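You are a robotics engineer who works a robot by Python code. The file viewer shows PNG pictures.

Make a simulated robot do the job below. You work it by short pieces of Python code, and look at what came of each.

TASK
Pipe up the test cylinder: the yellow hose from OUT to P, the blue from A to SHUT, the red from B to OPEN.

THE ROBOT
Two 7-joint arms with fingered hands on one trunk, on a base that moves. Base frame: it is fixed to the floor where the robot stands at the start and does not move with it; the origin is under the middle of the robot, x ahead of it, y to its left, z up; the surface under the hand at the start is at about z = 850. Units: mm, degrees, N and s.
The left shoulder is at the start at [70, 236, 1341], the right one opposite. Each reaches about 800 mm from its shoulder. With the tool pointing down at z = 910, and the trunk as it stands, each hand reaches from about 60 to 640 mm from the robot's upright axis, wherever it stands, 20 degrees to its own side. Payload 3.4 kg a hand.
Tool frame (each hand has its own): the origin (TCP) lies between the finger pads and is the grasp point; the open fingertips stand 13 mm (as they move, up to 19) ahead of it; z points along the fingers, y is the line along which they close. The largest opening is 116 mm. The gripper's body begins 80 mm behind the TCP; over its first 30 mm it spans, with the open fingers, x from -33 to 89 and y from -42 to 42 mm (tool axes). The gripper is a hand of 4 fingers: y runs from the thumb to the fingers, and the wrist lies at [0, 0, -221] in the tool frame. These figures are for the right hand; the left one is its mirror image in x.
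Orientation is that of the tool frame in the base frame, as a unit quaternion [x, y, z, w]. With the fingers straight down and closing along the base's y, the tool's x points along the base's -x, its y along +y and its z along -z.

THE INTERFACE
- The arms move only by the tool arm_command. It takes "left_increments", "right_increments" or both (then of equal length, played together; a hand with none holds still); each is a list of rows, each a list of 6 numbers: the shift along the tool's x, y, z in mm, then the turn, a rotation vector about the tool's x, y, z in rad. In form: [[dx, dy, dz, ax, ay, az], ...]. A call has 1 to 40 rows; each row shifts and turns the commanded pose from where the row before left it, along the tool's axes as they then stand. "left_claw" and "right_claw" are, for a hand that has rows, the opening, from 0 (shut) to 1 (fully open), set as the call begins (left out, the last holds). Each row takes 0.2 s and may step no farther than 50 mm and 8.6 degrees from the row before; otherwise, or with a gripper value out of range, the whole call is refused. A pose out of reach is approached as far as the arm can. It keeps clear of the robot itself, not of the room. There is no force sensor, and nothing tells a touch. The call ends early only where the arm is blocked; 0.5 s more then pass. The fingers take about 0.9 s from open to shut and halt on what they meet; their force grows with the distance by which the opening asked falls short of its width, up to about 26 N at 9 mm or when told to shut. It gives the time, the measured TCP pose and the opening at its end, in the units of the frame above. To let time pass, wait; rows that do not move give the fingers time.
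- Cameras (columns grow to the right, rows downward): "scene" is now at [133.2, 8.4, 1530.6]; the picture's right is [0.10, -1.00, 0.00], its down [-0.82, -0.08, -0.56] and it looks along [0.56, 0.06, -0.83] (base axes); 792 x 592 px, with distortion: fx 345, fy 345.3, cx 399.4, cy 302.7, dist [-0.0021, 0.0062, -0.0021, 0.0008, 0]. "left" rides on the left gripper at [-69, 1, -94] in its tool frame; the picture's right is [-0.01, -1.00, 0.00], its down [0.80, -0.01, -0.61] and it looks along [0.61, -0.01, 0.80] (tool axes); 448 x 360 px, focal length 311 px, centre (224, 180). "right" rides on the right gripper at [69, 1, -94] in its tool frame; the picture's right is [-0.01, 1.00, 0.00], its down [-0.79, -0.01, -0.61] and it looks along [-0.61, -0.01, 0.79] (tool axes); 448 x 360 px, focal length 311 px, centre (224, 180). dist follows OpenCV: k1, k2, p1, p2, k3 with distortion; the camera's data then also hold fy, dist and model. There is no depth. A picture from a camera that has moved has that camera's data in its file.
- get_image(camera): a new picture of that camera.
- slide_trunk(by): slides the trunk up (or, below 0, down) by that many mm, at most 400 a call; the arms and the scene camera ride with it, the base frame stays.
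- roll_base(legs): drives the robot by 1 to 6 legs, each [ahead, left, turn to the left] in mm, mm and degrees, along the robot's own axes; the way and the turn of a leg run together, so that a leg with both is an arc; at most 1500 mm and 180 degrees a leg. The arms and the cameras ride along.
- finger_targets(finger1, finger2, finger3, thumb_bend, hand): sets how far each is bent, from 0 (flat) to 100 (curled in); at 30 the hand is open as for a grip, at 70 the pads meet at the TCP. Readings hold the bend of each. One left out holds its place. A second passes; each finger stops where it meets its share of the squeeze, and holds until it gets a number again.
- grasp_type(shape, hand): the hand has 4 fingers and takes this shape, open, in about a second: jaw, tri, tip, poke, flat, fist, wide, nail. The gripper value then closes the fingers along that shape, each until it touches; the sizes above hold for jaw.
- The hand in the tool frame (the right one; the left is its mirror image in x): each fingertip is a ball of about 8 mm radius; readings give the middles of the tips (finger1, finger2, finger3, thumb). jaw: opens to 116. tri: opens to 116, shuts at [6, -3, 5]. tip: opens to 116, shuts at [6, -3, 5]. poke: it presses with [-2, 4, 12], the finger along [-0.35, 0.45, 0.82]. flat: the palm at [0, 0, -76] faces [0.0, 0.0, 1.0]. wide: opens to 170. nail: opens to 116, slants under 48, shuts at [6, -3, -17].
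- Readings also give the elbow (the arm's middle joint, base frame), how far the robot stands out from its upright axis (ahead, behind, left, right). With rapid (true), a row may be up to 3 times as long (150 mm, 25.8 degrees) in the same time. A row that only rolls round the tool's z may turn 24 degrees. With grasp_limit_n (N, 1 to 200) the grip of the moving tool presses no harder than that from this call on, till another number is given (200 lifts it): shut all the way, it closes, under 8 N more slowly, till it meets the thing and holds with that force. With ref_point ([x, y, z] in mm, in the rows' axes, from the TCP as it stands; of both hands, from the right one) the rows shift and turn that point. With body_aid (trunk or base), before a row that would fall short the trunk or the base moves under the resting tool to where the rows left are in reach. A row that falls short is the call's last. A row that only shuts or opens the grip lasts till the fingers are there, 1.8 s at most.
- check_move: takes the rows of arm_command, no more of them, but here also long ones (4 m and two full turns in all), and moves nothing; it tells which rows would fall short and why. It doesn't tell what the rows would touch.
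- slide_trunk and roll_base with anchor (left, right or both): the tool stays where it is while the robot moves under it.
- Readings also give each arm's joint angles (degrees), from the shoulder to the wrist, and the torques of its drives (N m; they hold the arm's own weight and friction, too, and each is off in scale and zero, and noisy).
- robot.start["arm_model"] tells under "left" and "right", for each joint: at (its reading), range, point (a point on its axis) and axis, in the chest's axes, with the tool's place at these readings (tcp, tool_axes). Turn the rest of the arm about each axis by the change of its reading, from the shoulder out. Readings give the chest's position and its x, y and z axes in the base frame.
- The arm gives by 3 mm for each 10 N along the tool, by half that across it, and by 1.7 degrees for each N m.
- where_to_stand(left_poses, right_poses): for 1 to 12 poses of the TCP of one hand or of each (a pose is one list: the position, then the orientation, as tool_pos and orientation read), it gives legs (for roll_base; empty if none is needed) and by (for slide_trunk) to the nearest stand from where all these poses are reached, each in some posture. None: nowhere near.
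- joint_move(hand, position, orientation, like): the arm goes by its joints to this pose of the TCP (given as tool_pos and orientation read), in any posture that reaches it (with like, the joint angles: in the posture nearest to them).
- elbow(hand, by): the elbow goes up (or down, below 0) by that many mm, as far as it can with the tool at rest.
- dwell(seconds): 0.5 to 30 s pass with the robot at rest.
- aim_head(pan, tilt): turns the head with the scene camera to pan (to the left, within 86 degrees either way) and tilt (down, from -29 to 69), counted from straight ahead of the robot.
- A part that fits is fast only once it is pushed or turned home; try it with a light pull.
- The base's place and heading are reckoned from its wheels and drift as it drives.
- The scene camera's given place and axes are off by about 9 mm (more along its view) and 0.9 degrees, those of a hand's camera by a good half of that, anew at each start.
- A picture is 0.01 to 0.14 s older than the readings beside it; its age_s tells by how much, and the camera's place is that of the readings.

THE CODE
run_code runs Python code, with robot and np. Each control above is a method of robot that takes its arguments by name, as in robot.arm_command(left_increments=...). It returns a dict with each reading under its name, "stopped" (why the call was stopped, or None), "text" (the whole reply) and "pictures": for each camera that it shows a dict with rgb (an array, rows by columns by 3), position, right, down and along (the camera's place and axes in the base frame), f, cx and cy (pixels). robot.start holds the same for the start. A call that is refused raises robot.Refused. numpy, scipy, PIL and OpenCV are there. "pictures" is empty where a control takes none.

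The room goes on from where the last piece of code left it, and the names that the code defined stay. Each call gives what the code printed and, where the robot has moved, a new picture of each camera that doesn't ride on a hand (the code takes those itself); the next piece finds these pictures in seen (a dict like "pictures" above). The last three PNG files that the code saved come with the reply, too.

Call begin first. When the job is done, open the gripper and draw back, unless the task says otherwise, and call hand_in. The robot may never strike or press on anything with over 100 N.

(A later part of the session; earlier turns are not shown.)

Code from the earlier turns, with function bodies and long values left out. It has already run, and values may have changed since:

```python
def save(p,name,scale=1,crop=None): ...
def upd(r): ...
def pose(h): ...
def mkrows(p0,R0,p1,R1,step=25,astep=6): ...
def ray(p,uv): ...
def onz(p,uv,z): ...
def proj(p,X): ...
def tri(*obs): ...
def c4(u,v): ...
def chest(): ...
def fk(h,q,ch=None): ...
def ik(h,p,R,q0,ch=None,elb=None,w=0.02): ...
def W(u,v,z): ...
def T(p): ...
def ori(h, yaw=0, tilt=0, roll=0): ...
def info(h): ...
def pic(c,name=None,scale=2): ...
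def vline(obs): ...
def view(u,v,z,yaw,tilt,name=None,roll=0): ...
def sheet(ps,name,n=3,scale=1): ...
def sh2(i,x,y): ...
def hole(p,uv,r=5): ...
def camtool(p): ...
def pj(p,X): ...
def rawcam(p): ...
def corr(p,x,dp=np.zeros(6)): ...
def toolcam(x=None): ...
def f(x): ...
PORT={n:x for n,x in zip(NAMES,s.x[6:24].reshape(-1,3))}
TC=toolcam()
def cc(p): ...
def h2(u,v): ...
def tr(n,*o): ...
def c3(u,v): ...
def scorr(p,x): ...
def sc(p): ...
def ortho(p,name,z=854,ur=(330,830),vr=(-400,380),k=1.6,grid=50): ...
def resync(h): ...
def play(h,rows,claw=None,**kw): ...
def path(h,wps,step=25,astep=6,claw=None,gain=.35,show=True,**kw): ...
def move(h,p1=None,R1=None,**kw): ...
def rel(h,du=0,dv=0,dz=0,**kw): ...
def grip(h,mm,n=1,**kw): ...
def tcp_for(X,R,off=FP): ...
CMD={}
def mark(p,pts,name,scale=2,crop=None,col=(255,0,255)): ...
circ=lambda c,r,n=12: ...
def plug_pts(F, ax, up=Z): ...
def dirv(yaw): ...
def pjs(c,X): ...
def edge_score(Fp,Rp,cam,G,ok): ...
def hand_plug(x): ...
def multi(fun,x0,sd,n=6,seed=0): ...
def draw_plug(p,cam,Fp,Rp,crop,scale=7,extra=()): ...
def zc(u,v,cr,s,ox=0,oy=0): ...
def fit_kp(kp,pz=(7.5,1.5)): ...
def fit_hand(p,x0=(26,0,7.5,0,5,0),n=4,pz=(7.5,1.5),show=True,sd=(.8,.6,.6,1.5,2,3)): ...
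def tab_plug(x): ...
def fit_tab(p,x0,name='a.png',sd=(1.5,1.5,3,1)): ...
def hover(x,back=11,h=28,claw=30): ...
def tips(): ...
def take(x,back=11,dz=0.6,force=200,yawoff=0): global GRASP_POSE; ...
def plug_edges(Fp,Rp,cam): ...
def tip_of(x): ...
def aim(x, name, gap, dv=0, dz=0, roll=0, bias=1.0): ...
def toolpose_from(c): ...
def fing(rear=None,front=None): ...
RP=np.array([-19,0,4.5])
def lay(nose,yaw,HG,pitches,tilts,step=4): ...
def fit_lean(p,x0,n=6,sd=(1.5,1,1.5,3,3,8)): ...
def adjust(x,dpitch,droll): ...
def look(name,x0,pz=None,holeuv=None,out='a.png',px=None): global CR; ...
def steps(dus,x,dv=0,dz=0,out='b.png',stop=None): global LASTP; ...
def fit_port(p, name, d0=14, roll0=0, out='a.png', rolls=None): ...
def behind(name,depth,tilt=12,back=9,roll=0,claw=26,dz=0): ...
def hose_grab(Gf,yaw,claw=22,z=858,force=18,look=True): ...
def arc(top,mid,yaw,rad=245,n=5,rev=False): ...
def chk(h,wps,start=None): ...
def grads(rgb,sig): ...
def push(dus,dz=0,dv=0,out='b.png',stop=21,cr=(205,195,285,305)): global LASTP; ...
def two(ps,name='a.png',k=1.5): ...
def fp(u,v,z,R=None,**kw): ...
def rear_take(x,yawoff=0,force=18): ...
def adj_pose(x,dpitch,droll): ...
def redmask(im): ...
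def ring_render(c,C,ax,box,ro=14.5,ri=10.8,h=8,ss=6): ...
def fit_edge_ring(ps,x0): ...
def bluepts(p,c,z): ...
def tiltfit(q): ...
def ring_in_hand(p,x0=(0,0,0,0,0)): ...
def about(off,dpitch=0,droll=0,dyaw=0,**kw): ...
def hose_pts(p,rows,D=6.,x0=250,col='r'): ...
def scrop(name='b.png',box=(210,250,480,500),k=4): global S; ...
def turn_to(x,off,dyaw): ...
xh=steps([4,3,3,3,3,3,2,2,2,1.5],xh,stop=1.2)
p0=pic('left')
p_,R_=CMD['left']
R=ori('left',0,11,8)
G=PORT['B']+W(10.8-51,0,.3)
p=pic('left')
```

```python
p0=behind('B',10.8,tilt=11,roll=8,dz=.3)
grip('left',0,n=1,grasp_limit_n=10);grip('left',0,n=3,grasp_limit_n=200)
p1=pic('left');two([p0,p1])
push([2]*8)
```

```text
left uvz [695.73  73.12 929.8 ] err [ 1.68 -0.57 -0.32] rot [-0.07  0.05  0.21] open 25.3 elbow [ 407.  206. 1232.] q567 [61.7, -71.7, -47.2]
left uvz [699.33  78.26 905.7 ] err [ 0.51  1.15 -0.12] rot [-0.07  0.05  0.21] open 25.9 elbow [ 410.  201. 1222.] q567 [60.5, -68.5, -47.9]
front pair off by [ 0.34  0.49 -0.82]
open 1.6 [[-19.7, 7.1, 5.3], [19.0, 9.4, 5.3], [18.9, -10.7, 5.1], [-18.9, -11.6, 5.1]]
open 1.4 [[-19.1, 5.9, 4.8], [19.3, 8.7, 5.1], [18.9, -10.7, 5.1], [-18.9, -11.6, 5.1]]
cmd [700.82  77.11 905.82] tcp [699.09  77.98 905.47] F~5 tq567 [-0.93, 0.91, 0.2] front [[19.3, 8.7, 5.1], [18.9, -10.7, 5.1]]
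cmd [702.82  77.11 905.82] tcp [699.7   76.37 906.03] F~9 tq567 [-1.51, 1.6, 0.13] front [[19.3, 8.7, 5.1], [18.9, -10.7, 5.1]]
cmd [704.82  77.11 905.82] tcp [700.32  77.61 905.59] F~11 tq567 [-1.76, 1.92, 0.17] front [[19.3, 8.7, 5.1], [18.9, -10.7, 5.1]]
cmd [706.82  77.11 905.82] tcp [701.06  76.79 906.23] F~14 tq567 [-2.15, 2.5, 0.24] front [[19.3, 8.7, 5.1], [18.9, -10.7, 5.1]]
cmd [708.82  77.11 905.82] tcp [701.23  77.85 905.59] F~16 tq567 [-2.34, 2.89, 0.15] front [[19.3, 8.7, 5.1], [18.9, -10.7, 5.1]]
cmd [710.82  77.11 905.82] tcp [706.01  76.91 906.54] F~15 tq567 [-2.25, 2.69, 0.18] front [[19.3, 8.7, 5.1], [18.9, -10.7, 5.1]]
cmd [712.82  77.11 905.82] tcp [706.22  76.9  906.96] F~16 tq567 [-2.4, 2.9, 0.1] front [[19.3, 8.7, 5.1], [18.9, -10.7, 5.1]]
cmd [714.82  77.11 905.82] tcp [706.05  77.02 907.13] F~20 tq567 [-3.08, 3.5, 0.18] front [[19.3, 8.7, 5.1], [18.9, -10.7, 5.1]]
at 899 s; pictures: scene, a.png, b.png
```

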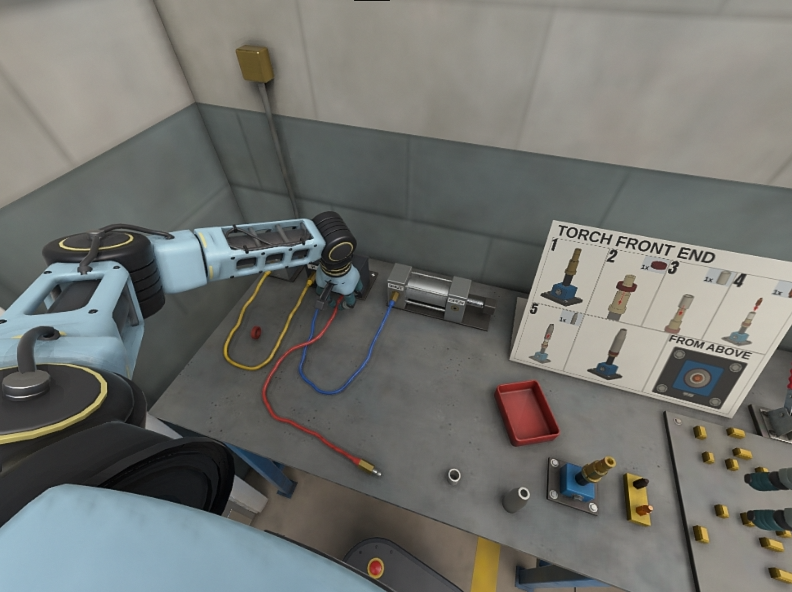

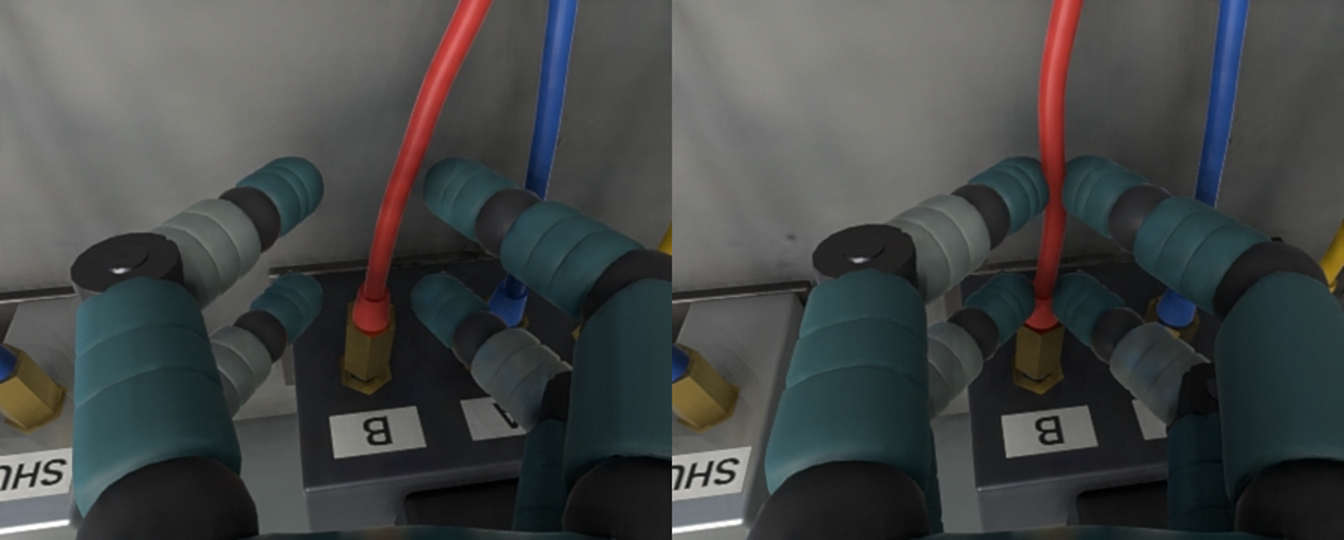

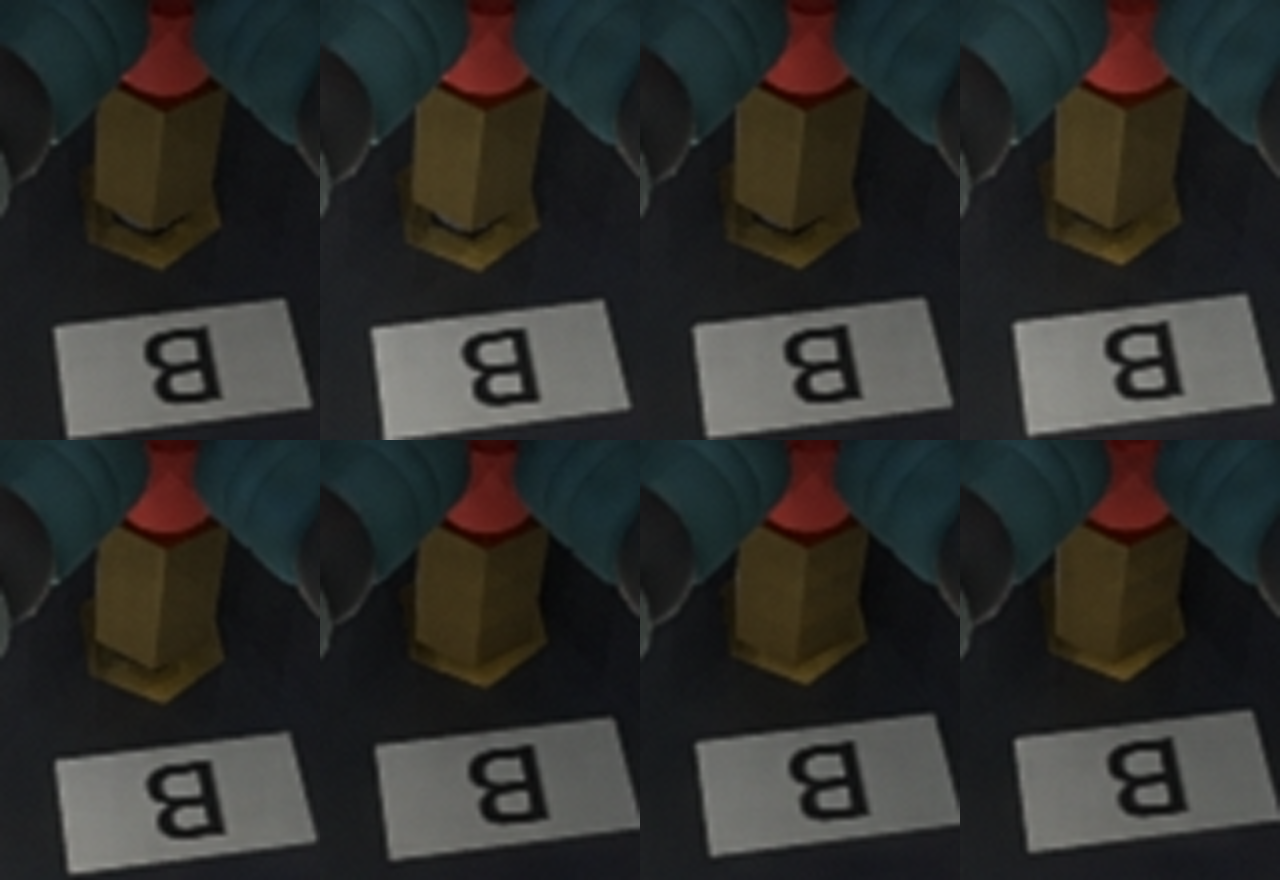

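```python
push([-10,-3,-2,5])
grip('left',30)
rel('left',du=-12,dz=40,step=8)
rel('left',du=-20,dz=70,step=20)
move('left',W(640,270,1060),ori('left',0,10))
S=pic('scene'); ortho(sc(S),'a.png')
```

```text
cmd [704.82  77.11 905.82] tcp [704.8   76.81 906.53] F~1 tq567 [-0.52, 0.25, 0.24] front [[19.3, 7.9, 4.3], [18.9, -10.7, 5.1]]
cmd [701.82  77.11 905.82] tcp [704.31  76.67 906.49] F~-6 tq567 [0.35, -1.07, 0.22] front [[19.3, 7.9, 4.3], [18.9, -10.7, 5.1]]
cmd [699.82  77.11 905.82] tcp [703.96  76.52 906.37] F~-11 tq567 [1.17, -1.88, 0.28] front [[19.3, 7.9, 4.3], [18.9, -10.7, 5.1]]
cmd [704.82  77.11 905.82] tcp [704.39  76.65 906.56] F~-3 tq567 [0.03, -0.49, 0.22] front [[19.3, 7.9, 4.3], [18.9, -10.7, 5.1]]
open 31.4 [[-18.4, 24.3, 4.8], [19.4, 24.0, 5.3], [19.1, -23.7, 5.6], [-17.7, -23.6, 5.3]]
left uvz [691.3   75.75 947.4 ] err [-1.53 -1.36  1.58] rot [-0.09 -0.07  0.2 ] open 29.8 elbow [ 403.  214. 1239.] q567 [62.4, -73.8, -47.4]
left uvz [ 673.71   76.4  1016.3 ] err [ 0.89 -0.71  0.48] rot [-0.09 -0.07  0.2 ] open 29.8 elbow [ 387.  231. 1263.] q567 [67.2, -82.6, -46.6]
left uvz [ 638.72  270.38 1062.2 ] err [-1.28  0.38  2.2 ] rot [ 0.08  0.06 -0.24] open 29.3 elbow [ 296.  270. 1319.] q567 [93.4, -71.9, -84.7]
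at 910 s; pictures: scene, b.png, a.png
```

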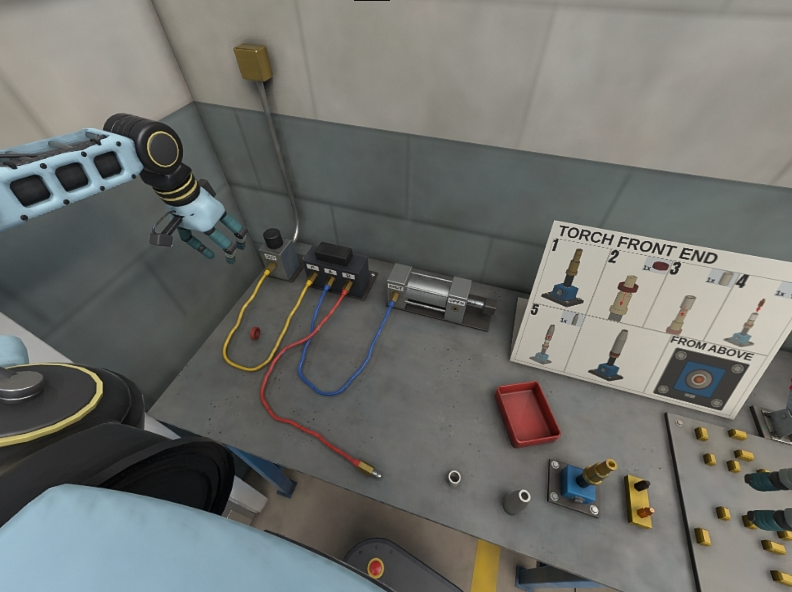

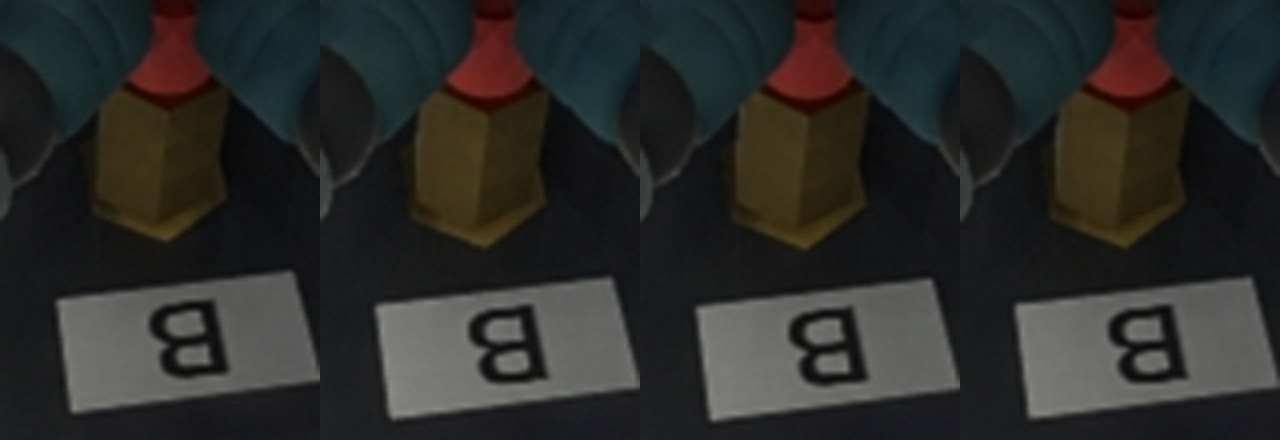

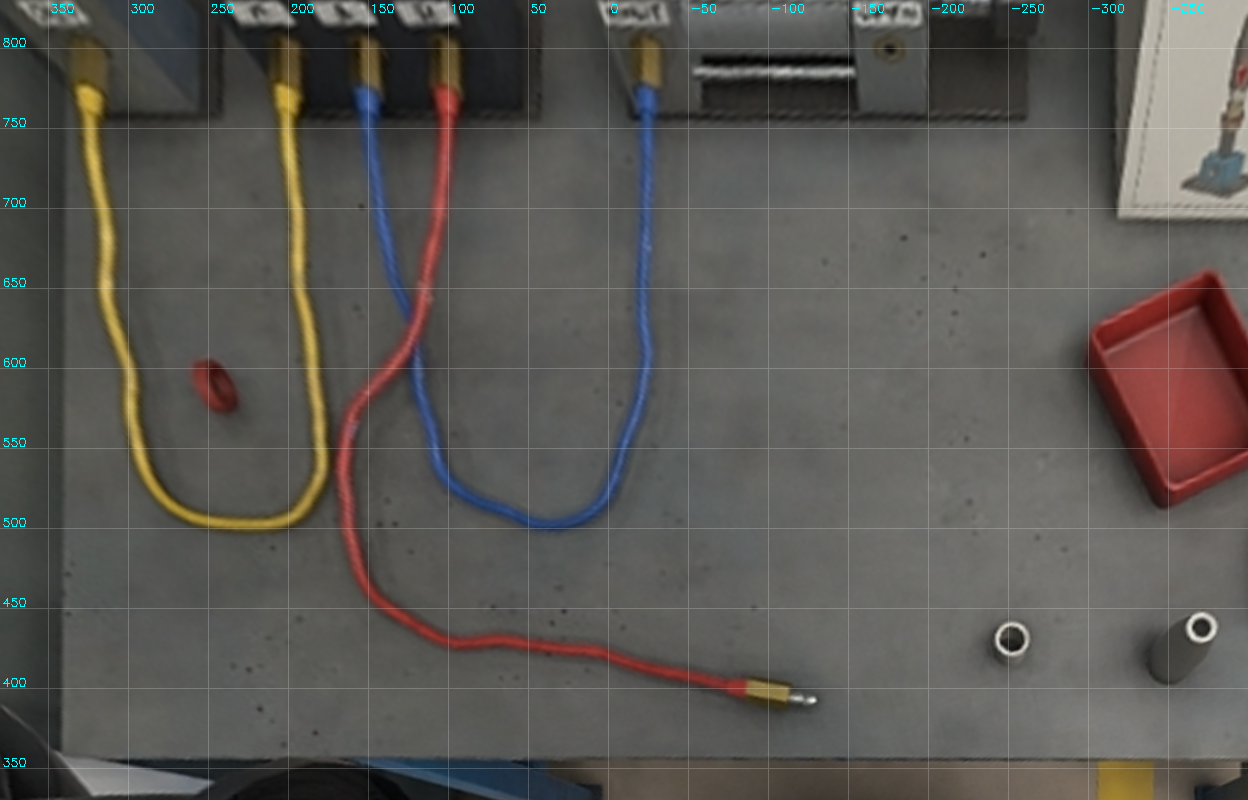

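```python
R=ori('left',-100,1)
wps=[(W(560,0,1000),ori('left',-45,0)),(tcp_for(W(470,-70,930),R),R),(tcp_for(W(401,-80,890),R),R),(tcp_for(W(399,-93,858),R),R),(tcp_for(W(410,-100,925),R),R)]
chk('left',wps)
path('left',wps[:2],step=25,astep=6)
p=hover((400,-85,-100),back=3,h=32)
ortho(cc(p),'c.png',z=856,ur=(330,490),vr=(-160,0),k=5,grid=20)
x=fit_tab(p,(400,-85,-100),'b.png',sd=(3,3,4,1))
```

```text
7 every row is in reach
left fingertips at the last pose, as now bent (base frame): [[398.0, 28.0, 923.0], [400.0, -10.0, 924.0], [447.0, -8.0, 924.0], [444.0, 30.0, 923.0]]
left uvz [474.73 -52.66 934.9 ] err [ 1.41 -1.45  0.73] rot [ 0.16 -0.17  0.1 ] open 29.3 elbow [ 380.  230. 1242.] q567 [60.7, -75.9, -113.3]
left uvz [403.99 -62.49 893.5 ] err [ 0.17  0.84 -0.5 ] rot [-0.29  0.22  0.1 ] open 29.3 elbow [ 377.  224. 1213.] q567 [44.1, -74.5, -101.5]
-241.8 [ 400.2   -86.05 -100.34   -0.61]
-241.8 [ 400.2   -86.05 -100.34   -0.61]
at 916 s; pictures: scene, c.png, b.png
```

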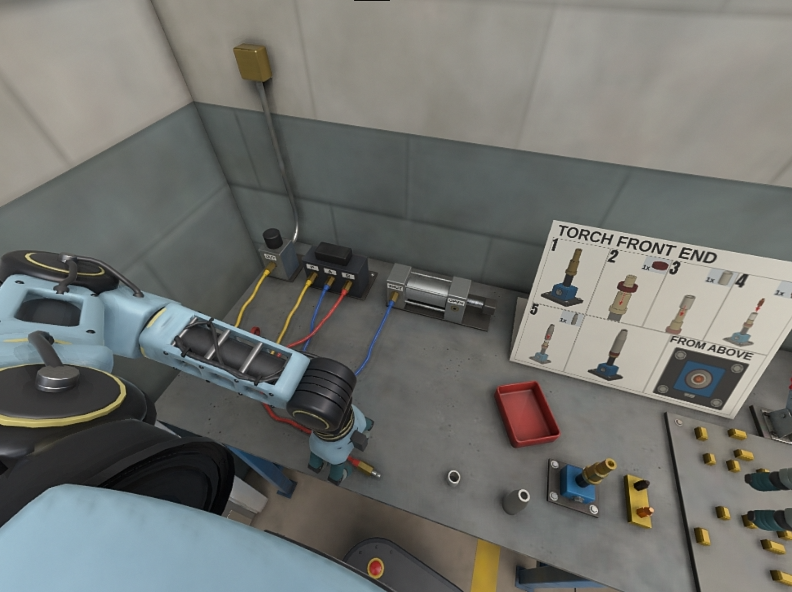

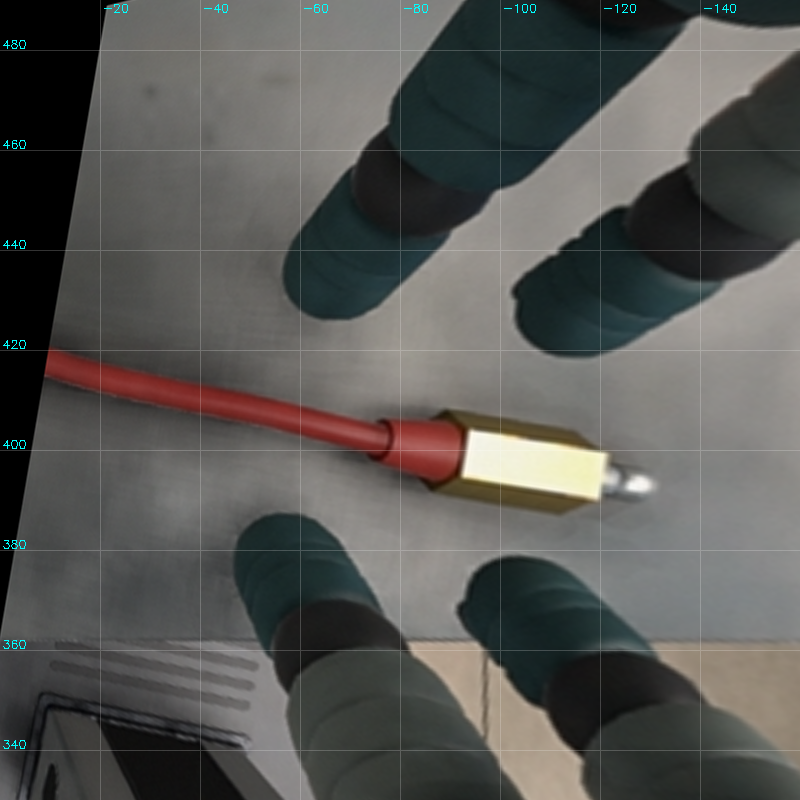

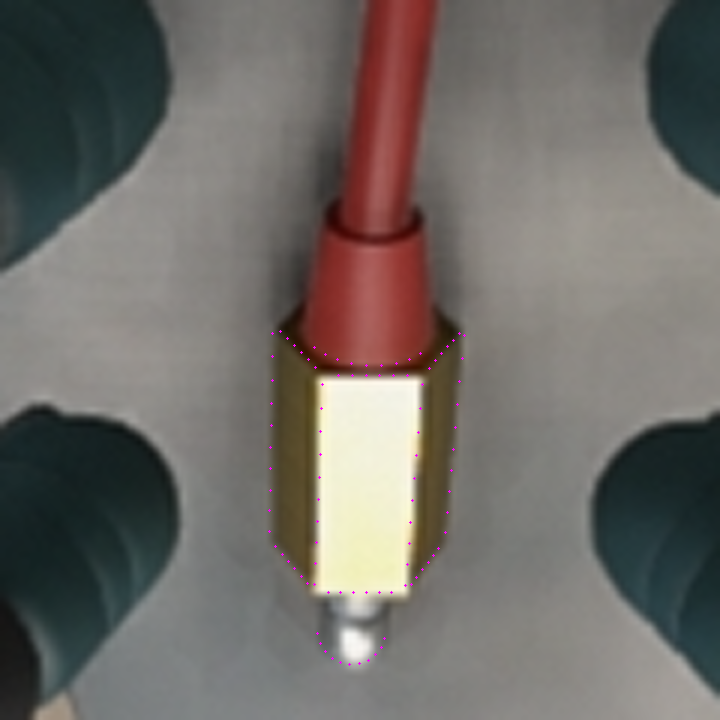

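```python
ps=rear_take(x,-2.5)
R=ori('left',-98,2)
move('left',tcp_for(W(412,-80,920),R,RP),R,step=5,astep=3,gain=0);ps.append(pic('left'));print(tips());two(ps,k=.85)
```

```text
left uvz [402.53 -75.89 862.9 ] err [ 0.3  -0.74 -0.03] rot [ 0.34 -0.08 -0.07] open 27.4 elbow [ 381.  213. 1197.] q567 [40.1, -72.2, -103.0]
open 13.2 [[-19.3, 14.3, 3.9], [19.3, 15.0, 4.6], [19.2, -16.0, 4.9], [-19.4, -13.1, 4.4]]
open 1.3 [[-18.3, 9.8, 5.5], [19.0, 12.4, 4.1], [19.4, -13.1, 4.0], [-18.4, -9.2, 6.0]]
bend [68.0, 59.0, 58.0, 70.0] [[-18.3, 9.8, 5.5], [19.1, 25.1, 4.3], [18.7, -26.4, 3.8], [-18.4, -9.2, 6.0]]
bend [68.0, 58.0, 57.0, 70.0] [[-18.3, 9.8, 5.5], [19.5, 26.7, 3.7], [19.5, -27.0, 4.2], [-18.4, -9.2, 6.0]]
left uvz [402.75 -75.84 869.6 ] err [ 0.52 -0.68 -1.33] rot [ 0.09 -0.11 -0.06] open 5.2 elbow [ 381.  212. 1199.] q567 [40.9, -73.0, -102.9]
[[-19.5, 11.1, 5.7], [19.5, 26.7, 5.2], [18.9, -27.0, 5.5], [-18.8, -10.4, 6.5]]
left uvz [408.86 -99.44 925.9 ] err [-0.52 -0.79  0.74] rot [-0.12 -0.06 -0.12] open 5.3 elbow [ 393.  208. 1207.] q567 [49.5, -80.7, -96.6]
[[-19.5, 11.1, 5.7], [19.5, 26.7, 5.2], [18.9, -27.0, 5.5], [-18.8, -10.4, 6.5]]
at 927 s; pictures: scene, a.png
```

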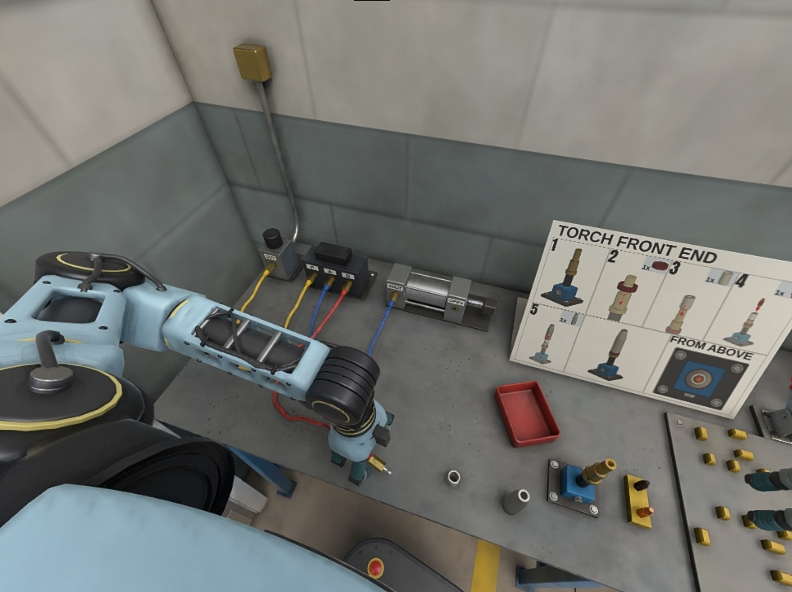

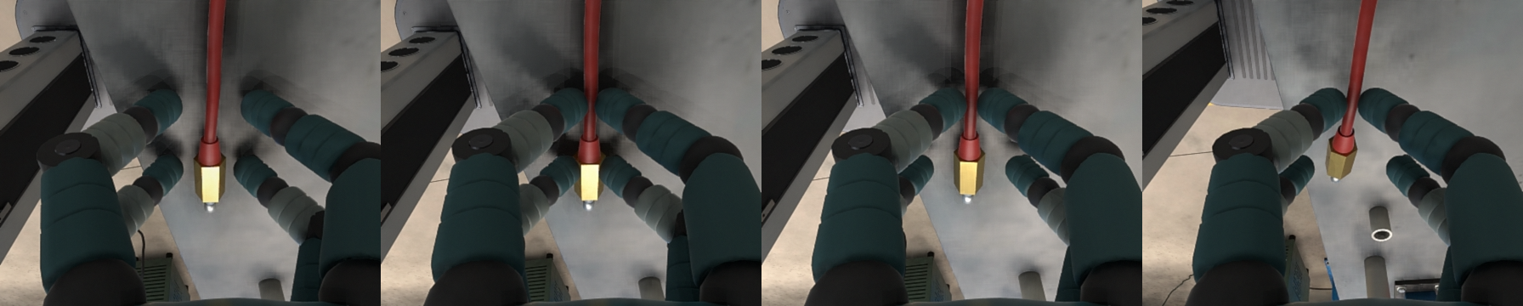

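```python
fing(78,None)
wp=lambda u,v,z,yw,tl=4:(tcp_for(W(u,v,z),ori('left',yw,tl),RP),ori('left',yw,tl))
path('left',[wp(455,-125,922,-82),wp(510,-148,920,-62)],step=7,astep=3,gain=0);print(tips());p0=pic('left');scrop('c.png')
path('left',[wp(560,-158,915,-45),wp(600,-160,910,-32)],step=7,astep=3,gain=0);print(tips());p1=pic('left');scrop('b.png');two([p0,p1])
```

```text
bend [67.0, 57.0, 57.0, 71.0] [[-19.5, 11.1, 5.7], [19.5, 26.7, 5.2], [18.9, -27.0, 5.5], [-18.6, -7.1, 4.1]]
left uvz [ 517.04 -164.26  926.4 ] err [-1.71  0.2   0.59] rot [-0.01  0.25 -0.03] open 3.2 elbow [ 437.  143. 1172.] q567 [56.9, -84.3, -70.9]
[[-19.5, 11.1, 5.7], [19.5, 26.7, 5.2], [18.9, -27.0, 5.5], [-18.6, -7.1, 4.1]]
left uvz [ 614.47 -171.65  916.  ] err [-1.34 -1.78  0.19] rot [0.15 0.11 0.06] open 3.2 elbow [ 458.  107. 1169.] q567 [57.8, -83.7, -55.1]
[[-19.5, 11.1, 5.7], [19.5, 26.7, 5.2], [18.9, -27.0, 5.5], [-17.0, -7.2, 4.4]]
at 936 s; pictures: scene, c.png, b.png, a.png
```

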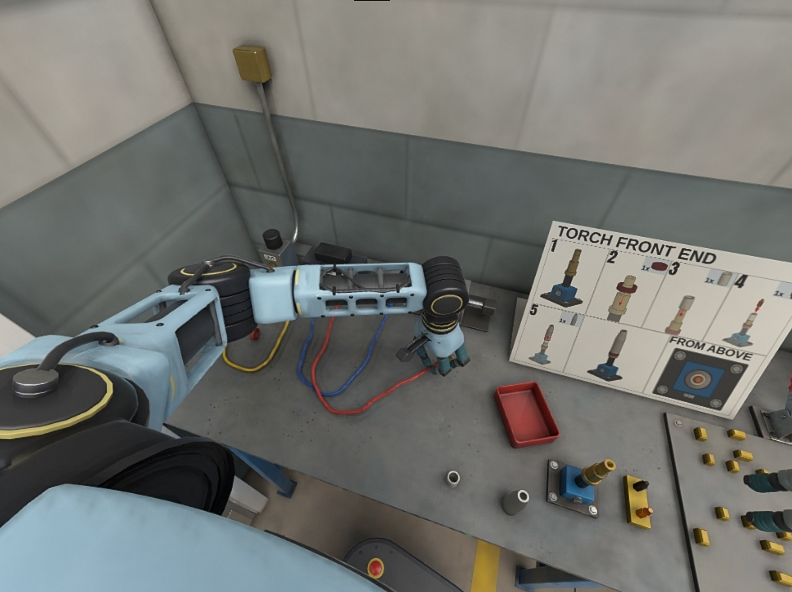

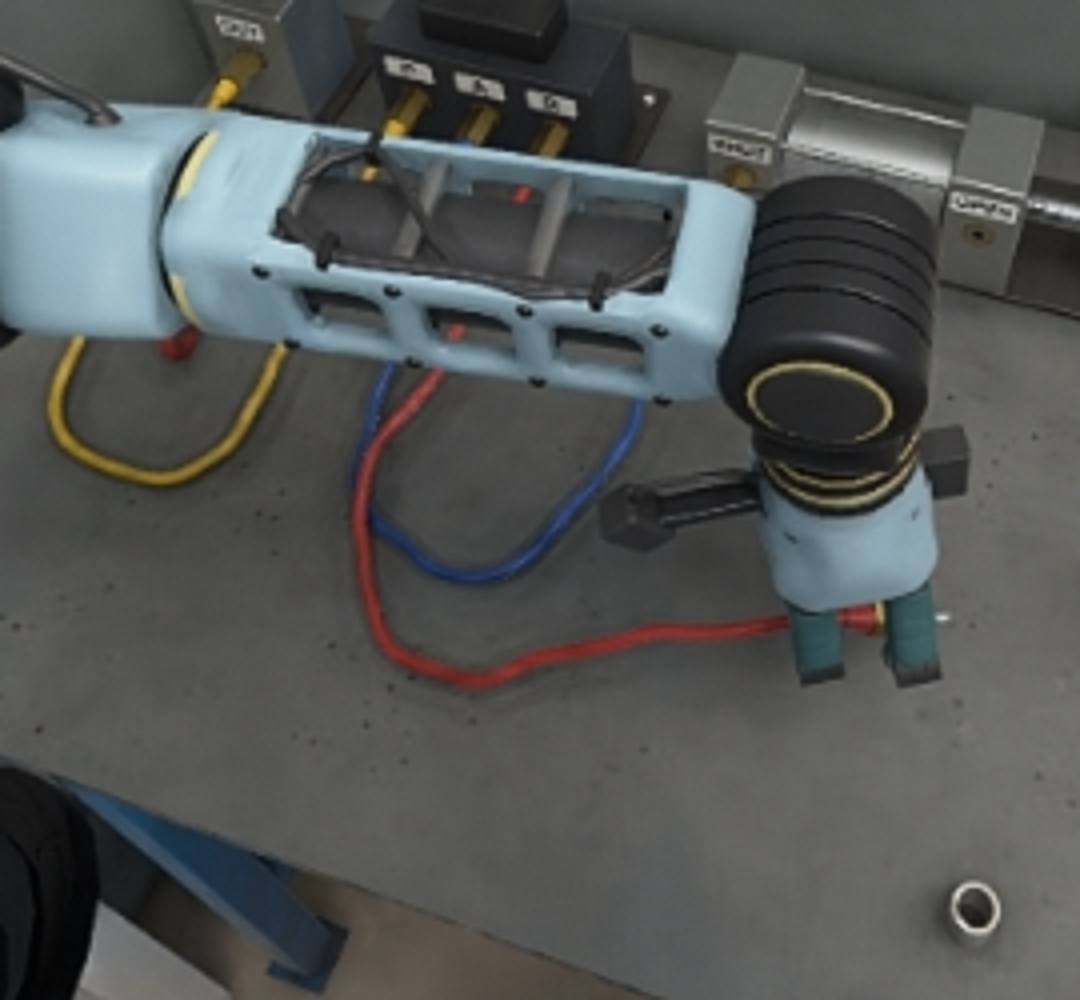

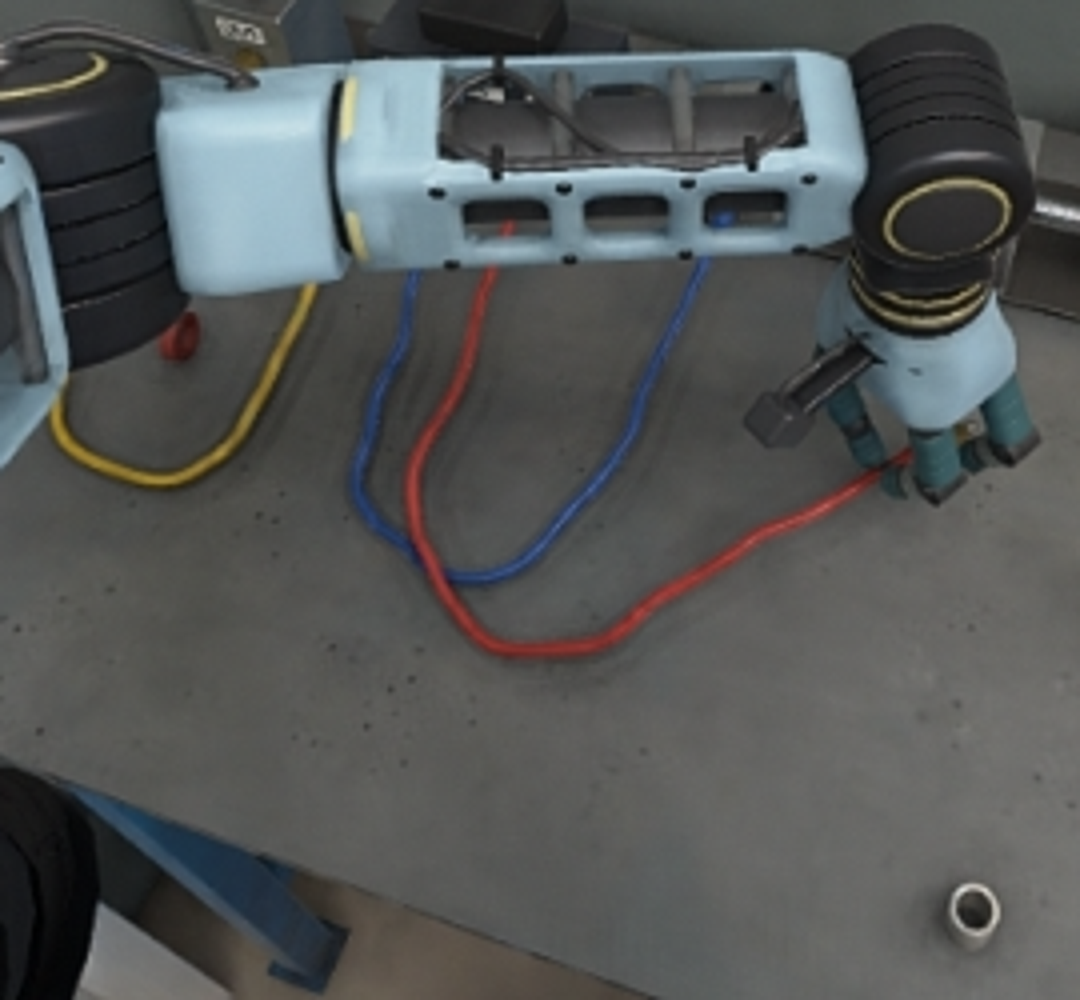

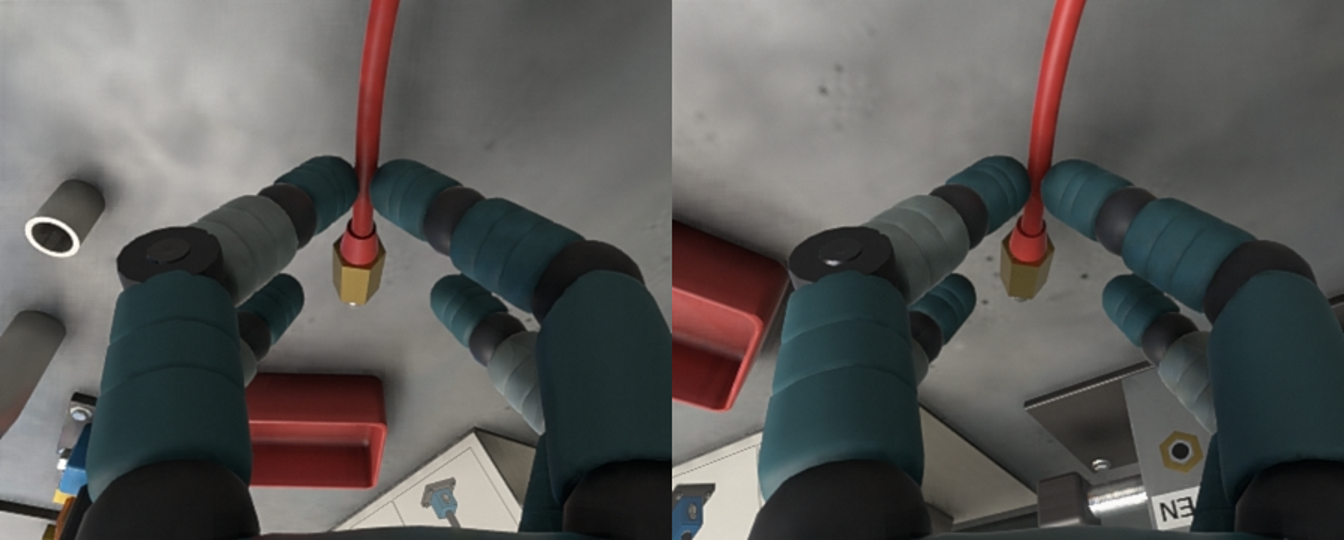

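```python
path('left',[wp(622,-160,890,-30,1),wp(614,-156,872,-30,1),wp(608,-153,859.5,-30,1)],step=4,astep=3,gain=0);p0=pic('left')
grip('left',30,n=2,grasp_limit_n=5);p1=pic('left')
rel('left',dz=28,step=6);p=pic('left');two([p0,p1,p],k=1.1)
ortho(cc(p),'c.png',z=856,ur=(560,720),vr=(-245,-85),k=5,grid=20)
```

```text
left uvz [ 624.63 -161.93  864.5 ] err [0.24 0.53 0.17] rot [-0.13 -0.12 -0.3 ] open 3.1 elbow [ 454.   89. 1155.] q567 [56.8, -79.3, -58.8]
open 31.1 [[-19.5, 24.3, 4.2], [19.0, 24.2, 5.2], [19.2, -22.6, 4.4], [-17.8, -23.0, 3.9]]
left uvz [ 624.46 -163.13  892.  ] err [ 0.08 -0.67 -0.33] rot [-0.13 -0.12 -0.3 ] open 30.5 elbow [ 457.   97. 1164.] q567 [58.1, -82.9, -57.5]
at 943 s; pictures: scene, a.png, c.png
```

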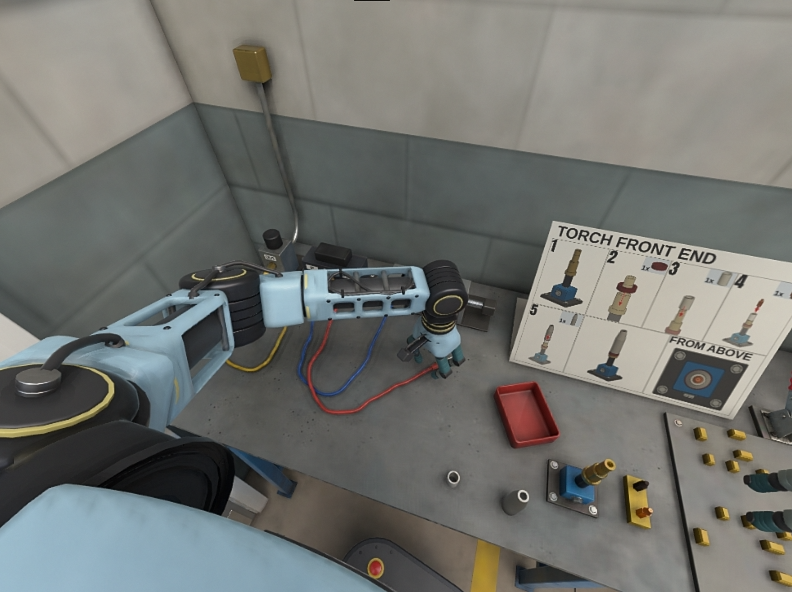

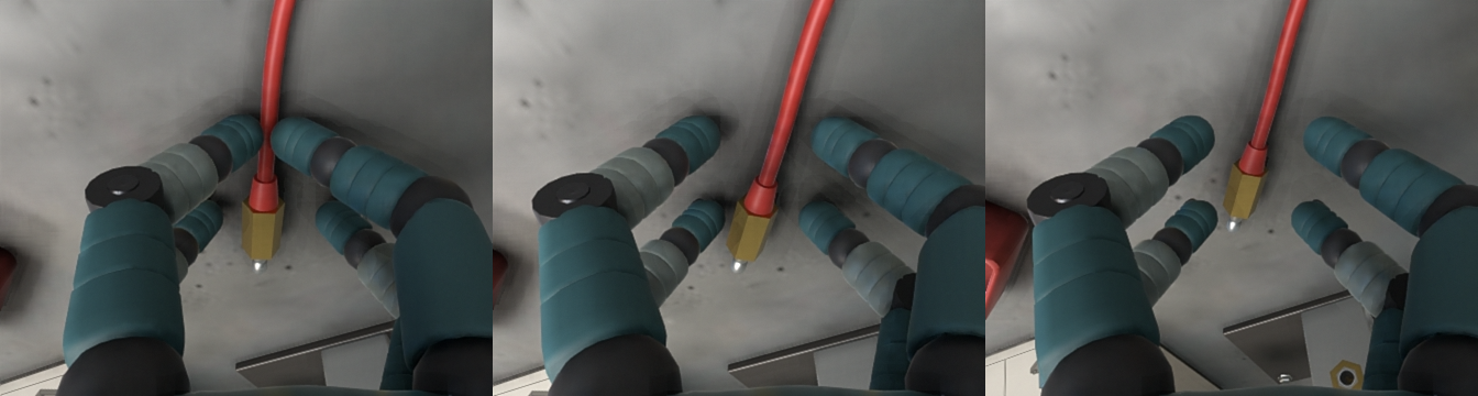

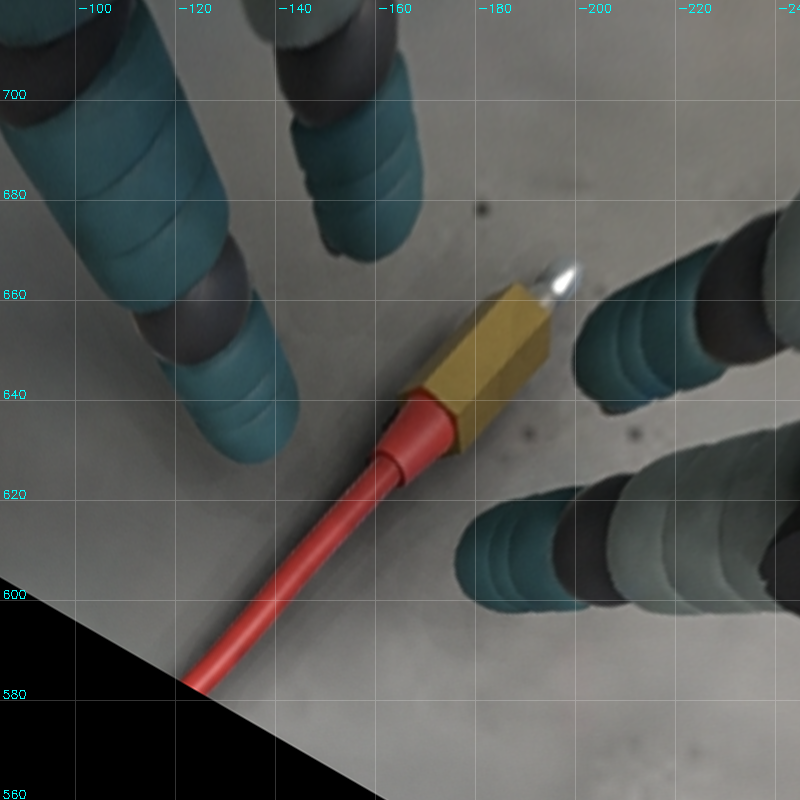

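```python
p=hover((635,-170,-43),back=11,h=28)
x=fit_tab(p,(635,-170,-43),'c.png',sd=(2,2,3,1))
ps=take(x,back=11,force=18,yawoff=1);two(ps,k=.85)
p=ps[-1];xh=fit_hand(p,(29,.5,7.5,0,4,0),pz=(7.5,1.5),n=6,sd=(1.5,.8,1,2,3,5))
F_,Rp_=hand_plug(xh);save(draw_plug(p,TC,F_,Rp_,(190,160,300,290),7),'b.png')
```

```text
left uvz [ 612.66 -150.35  888.8 ] err [-0.4  -0.81 -1.2 ] rot [ 0.11  0.2  -0.07] open 30.5 elbow [ 455.  107. 1166.] q567 [59.8, -82.9, -69.8]
-222.4 [ 633.24 -169.99  -41.96    0.21]
-222.4 [ 633.25 -170.    -41.96    0.21]
left uvz [ 609.72 -151.13  864.3 ] err [-0.99 -0.94  1.7 ] rot [-0.05 -0.1  -0.11] open 23.9 elbow [ 449.  101. 1153.] q567 [57.7, -79.7, -68.5]
open 4.5 [[-19.2, 12.3, 5.1], [18.6, 11.7, 4.6], [19.0, -13.3, 4.7], [-18.6, -8.8, 5.3]]
open 0.0 [[-18.8, 10.5, 6.2], [18.5, 9.0, 4.2], [18.5, -9.4, 3.9], [-18.6, -7.2, 5.8]]
[[-18.7, 11.6, 6.1], [19.0, 8.6, 5.3], [18.6, -9.4, 4.6], [-18.6, -7.2, 5.8]]
left uvz [ 609.34 -150.53  897.  ] err [-1.37 -0.35 -0.6 ] rot [-0.1  -0.2  -0.11] open 0.0 elbow [ 451.  109. 1168.] q567 [59.6, -83.8, -67.0]
[[-18.7, 11.6, 6.1], [19.0, 8.6, 5.3], [18.6, -9.4, 4.6], [-18.6, -7.2, 5.8]]
-200.1 [30.13 -0.53  9.53  1.97  4.27 -0.8 ] tip [71.99 -1.97 12.66]
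-200.0 [29.25 -0.44  8.71  1.98  4.67 -0.61] tip [71.08 -1.88 12.13]
at 951 s; pictures: scene, c.png, a.png, b.png
```

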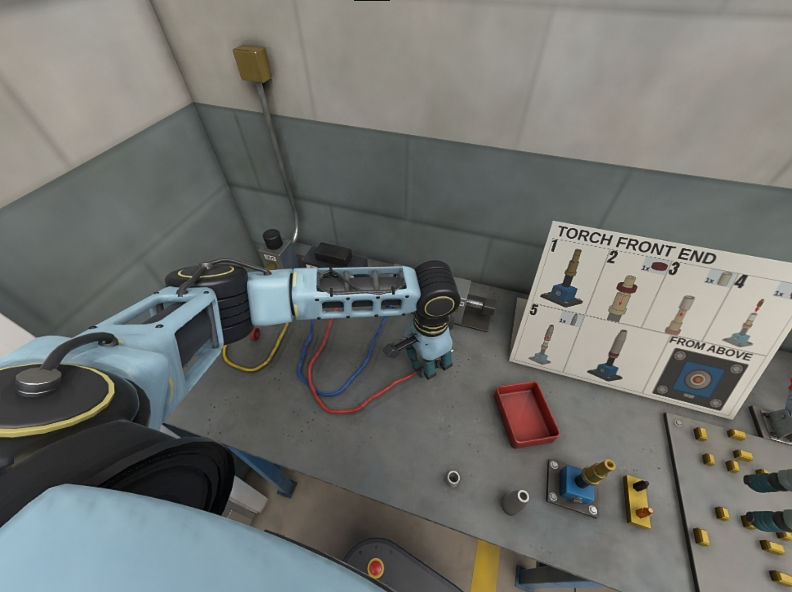

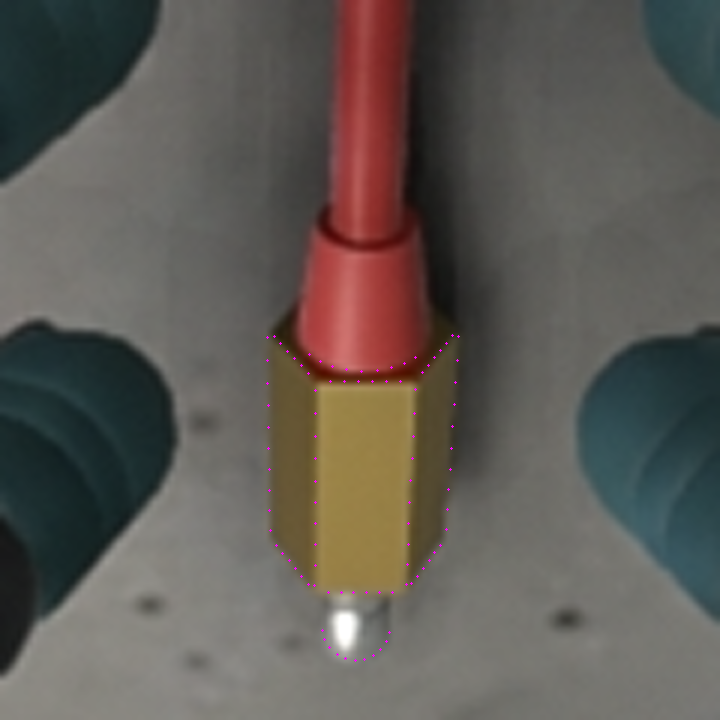

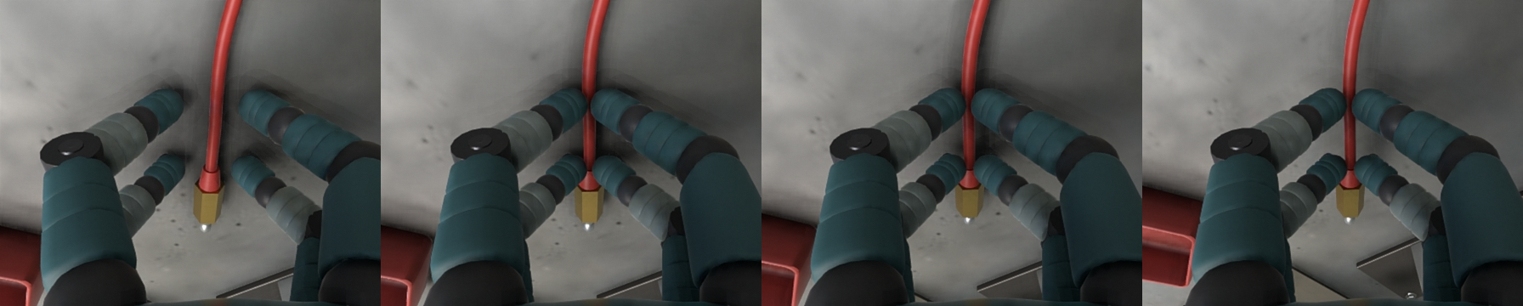

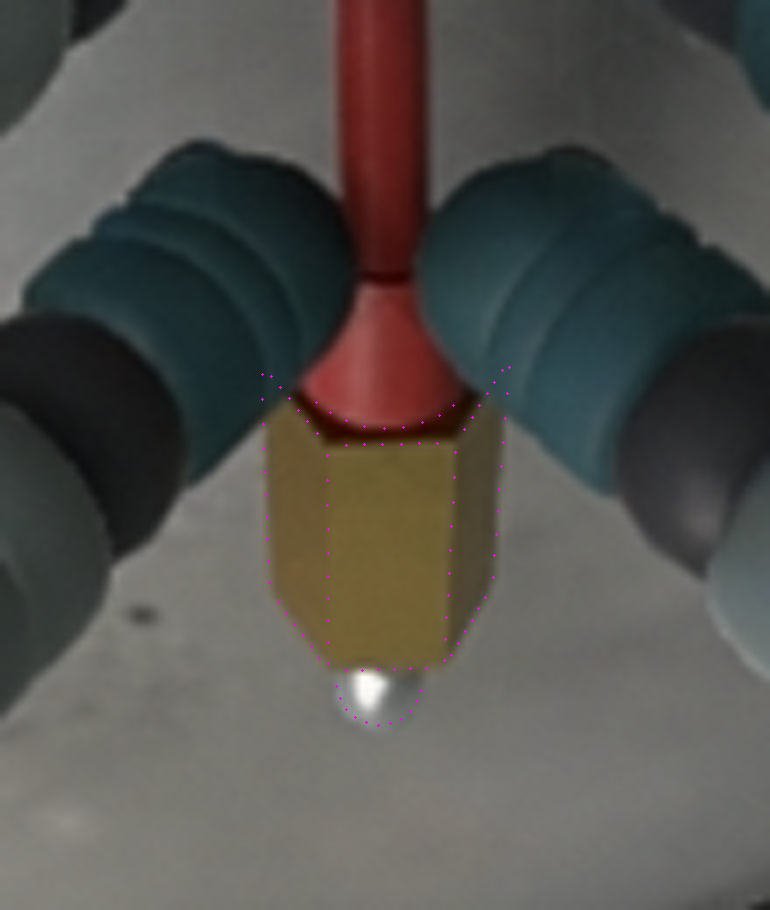

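```python
xt=fit_tab(ps[1],x[:3],None);tp,tR=toolpose_from(cc(ps[1]));print('rear face in hand at the grip',tR.T@(W(xt[0],xt[1],857.5)-tp))
xh=np.array([29.2,-.45,8.6,2,4.6,-.6])
pa,Ra=aim(xh,'OPEN',65)
path('left',[(pa+[0,0,5],Ra),(pa,Ra)],step=5,astep=3)
xh,e,p=look('OPEN',xh,out=None)
pa,Ra=aim(xh,'OPEN',25);move('left',pa,Ra,step=5)
xh,e,p=look('OPEN',xh,out='b.png');two([p],k=2)
```

```text
-203.8 [ 634.58 -170.68  -38.59   -0.36]
-203.8 [ 634.58 -170.68  -38.6    -0.36]
rear face in hand at the grip [30.38 -0.56  7.71]
left uvz [ 620.45 -176.98  910.3 ] err [-0.9  -0.01  0.42] rot [-0.13  0.07  0.09] open 0.0 elbow [ 454.   96. 1154.] q567 [52.1, -86.3, -25.2]
plug [28.88 -0.32  8.81  2.65  4.98 -1.68] | yaw 0.7 pitchdown 0.5
tip [ 692.99 -176.65  904.14] hole seen [ 758.4  -176.82  904.18] area 81 hole-tip [65.41 -0.18  0.04] port-tip [65.25 -0.9   0.76] tips [[-18.7, 11.6, 6.1], [19.0, 8.6, 5.3], [18.6, -9.4, 4.6], [-18.6, -7.2, 5.8]]
left uvz [ 661.91 -176.2   910.5 ] err [0.29 0.34 0.58] rot [0.13 0.18 0.3 ] open 0.0 elbow [ 464.   76. 1160.] q567 [53.1, -84.7, -31.8]
plug [29.03 -0.34  8.96  2.56  5.02 -1.71] | yaw 0.2 pitchdown 0.2
tip [ 733.37 -176.88  904.41] hole seen [ 758.4  -177.34  904.91] area 87 hole-tip [25.03 -0.45  0.5 ] port-tip [24.87 -0.66  0.49] tips [[-18.7, 11.6, 6.1], [19.0, 8.6, 5.3], [18.6, -9.4, 4.6], [-18.6, -7.2, 5.8]]
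at 957 s; pictures: scene, b.png, a.png
```

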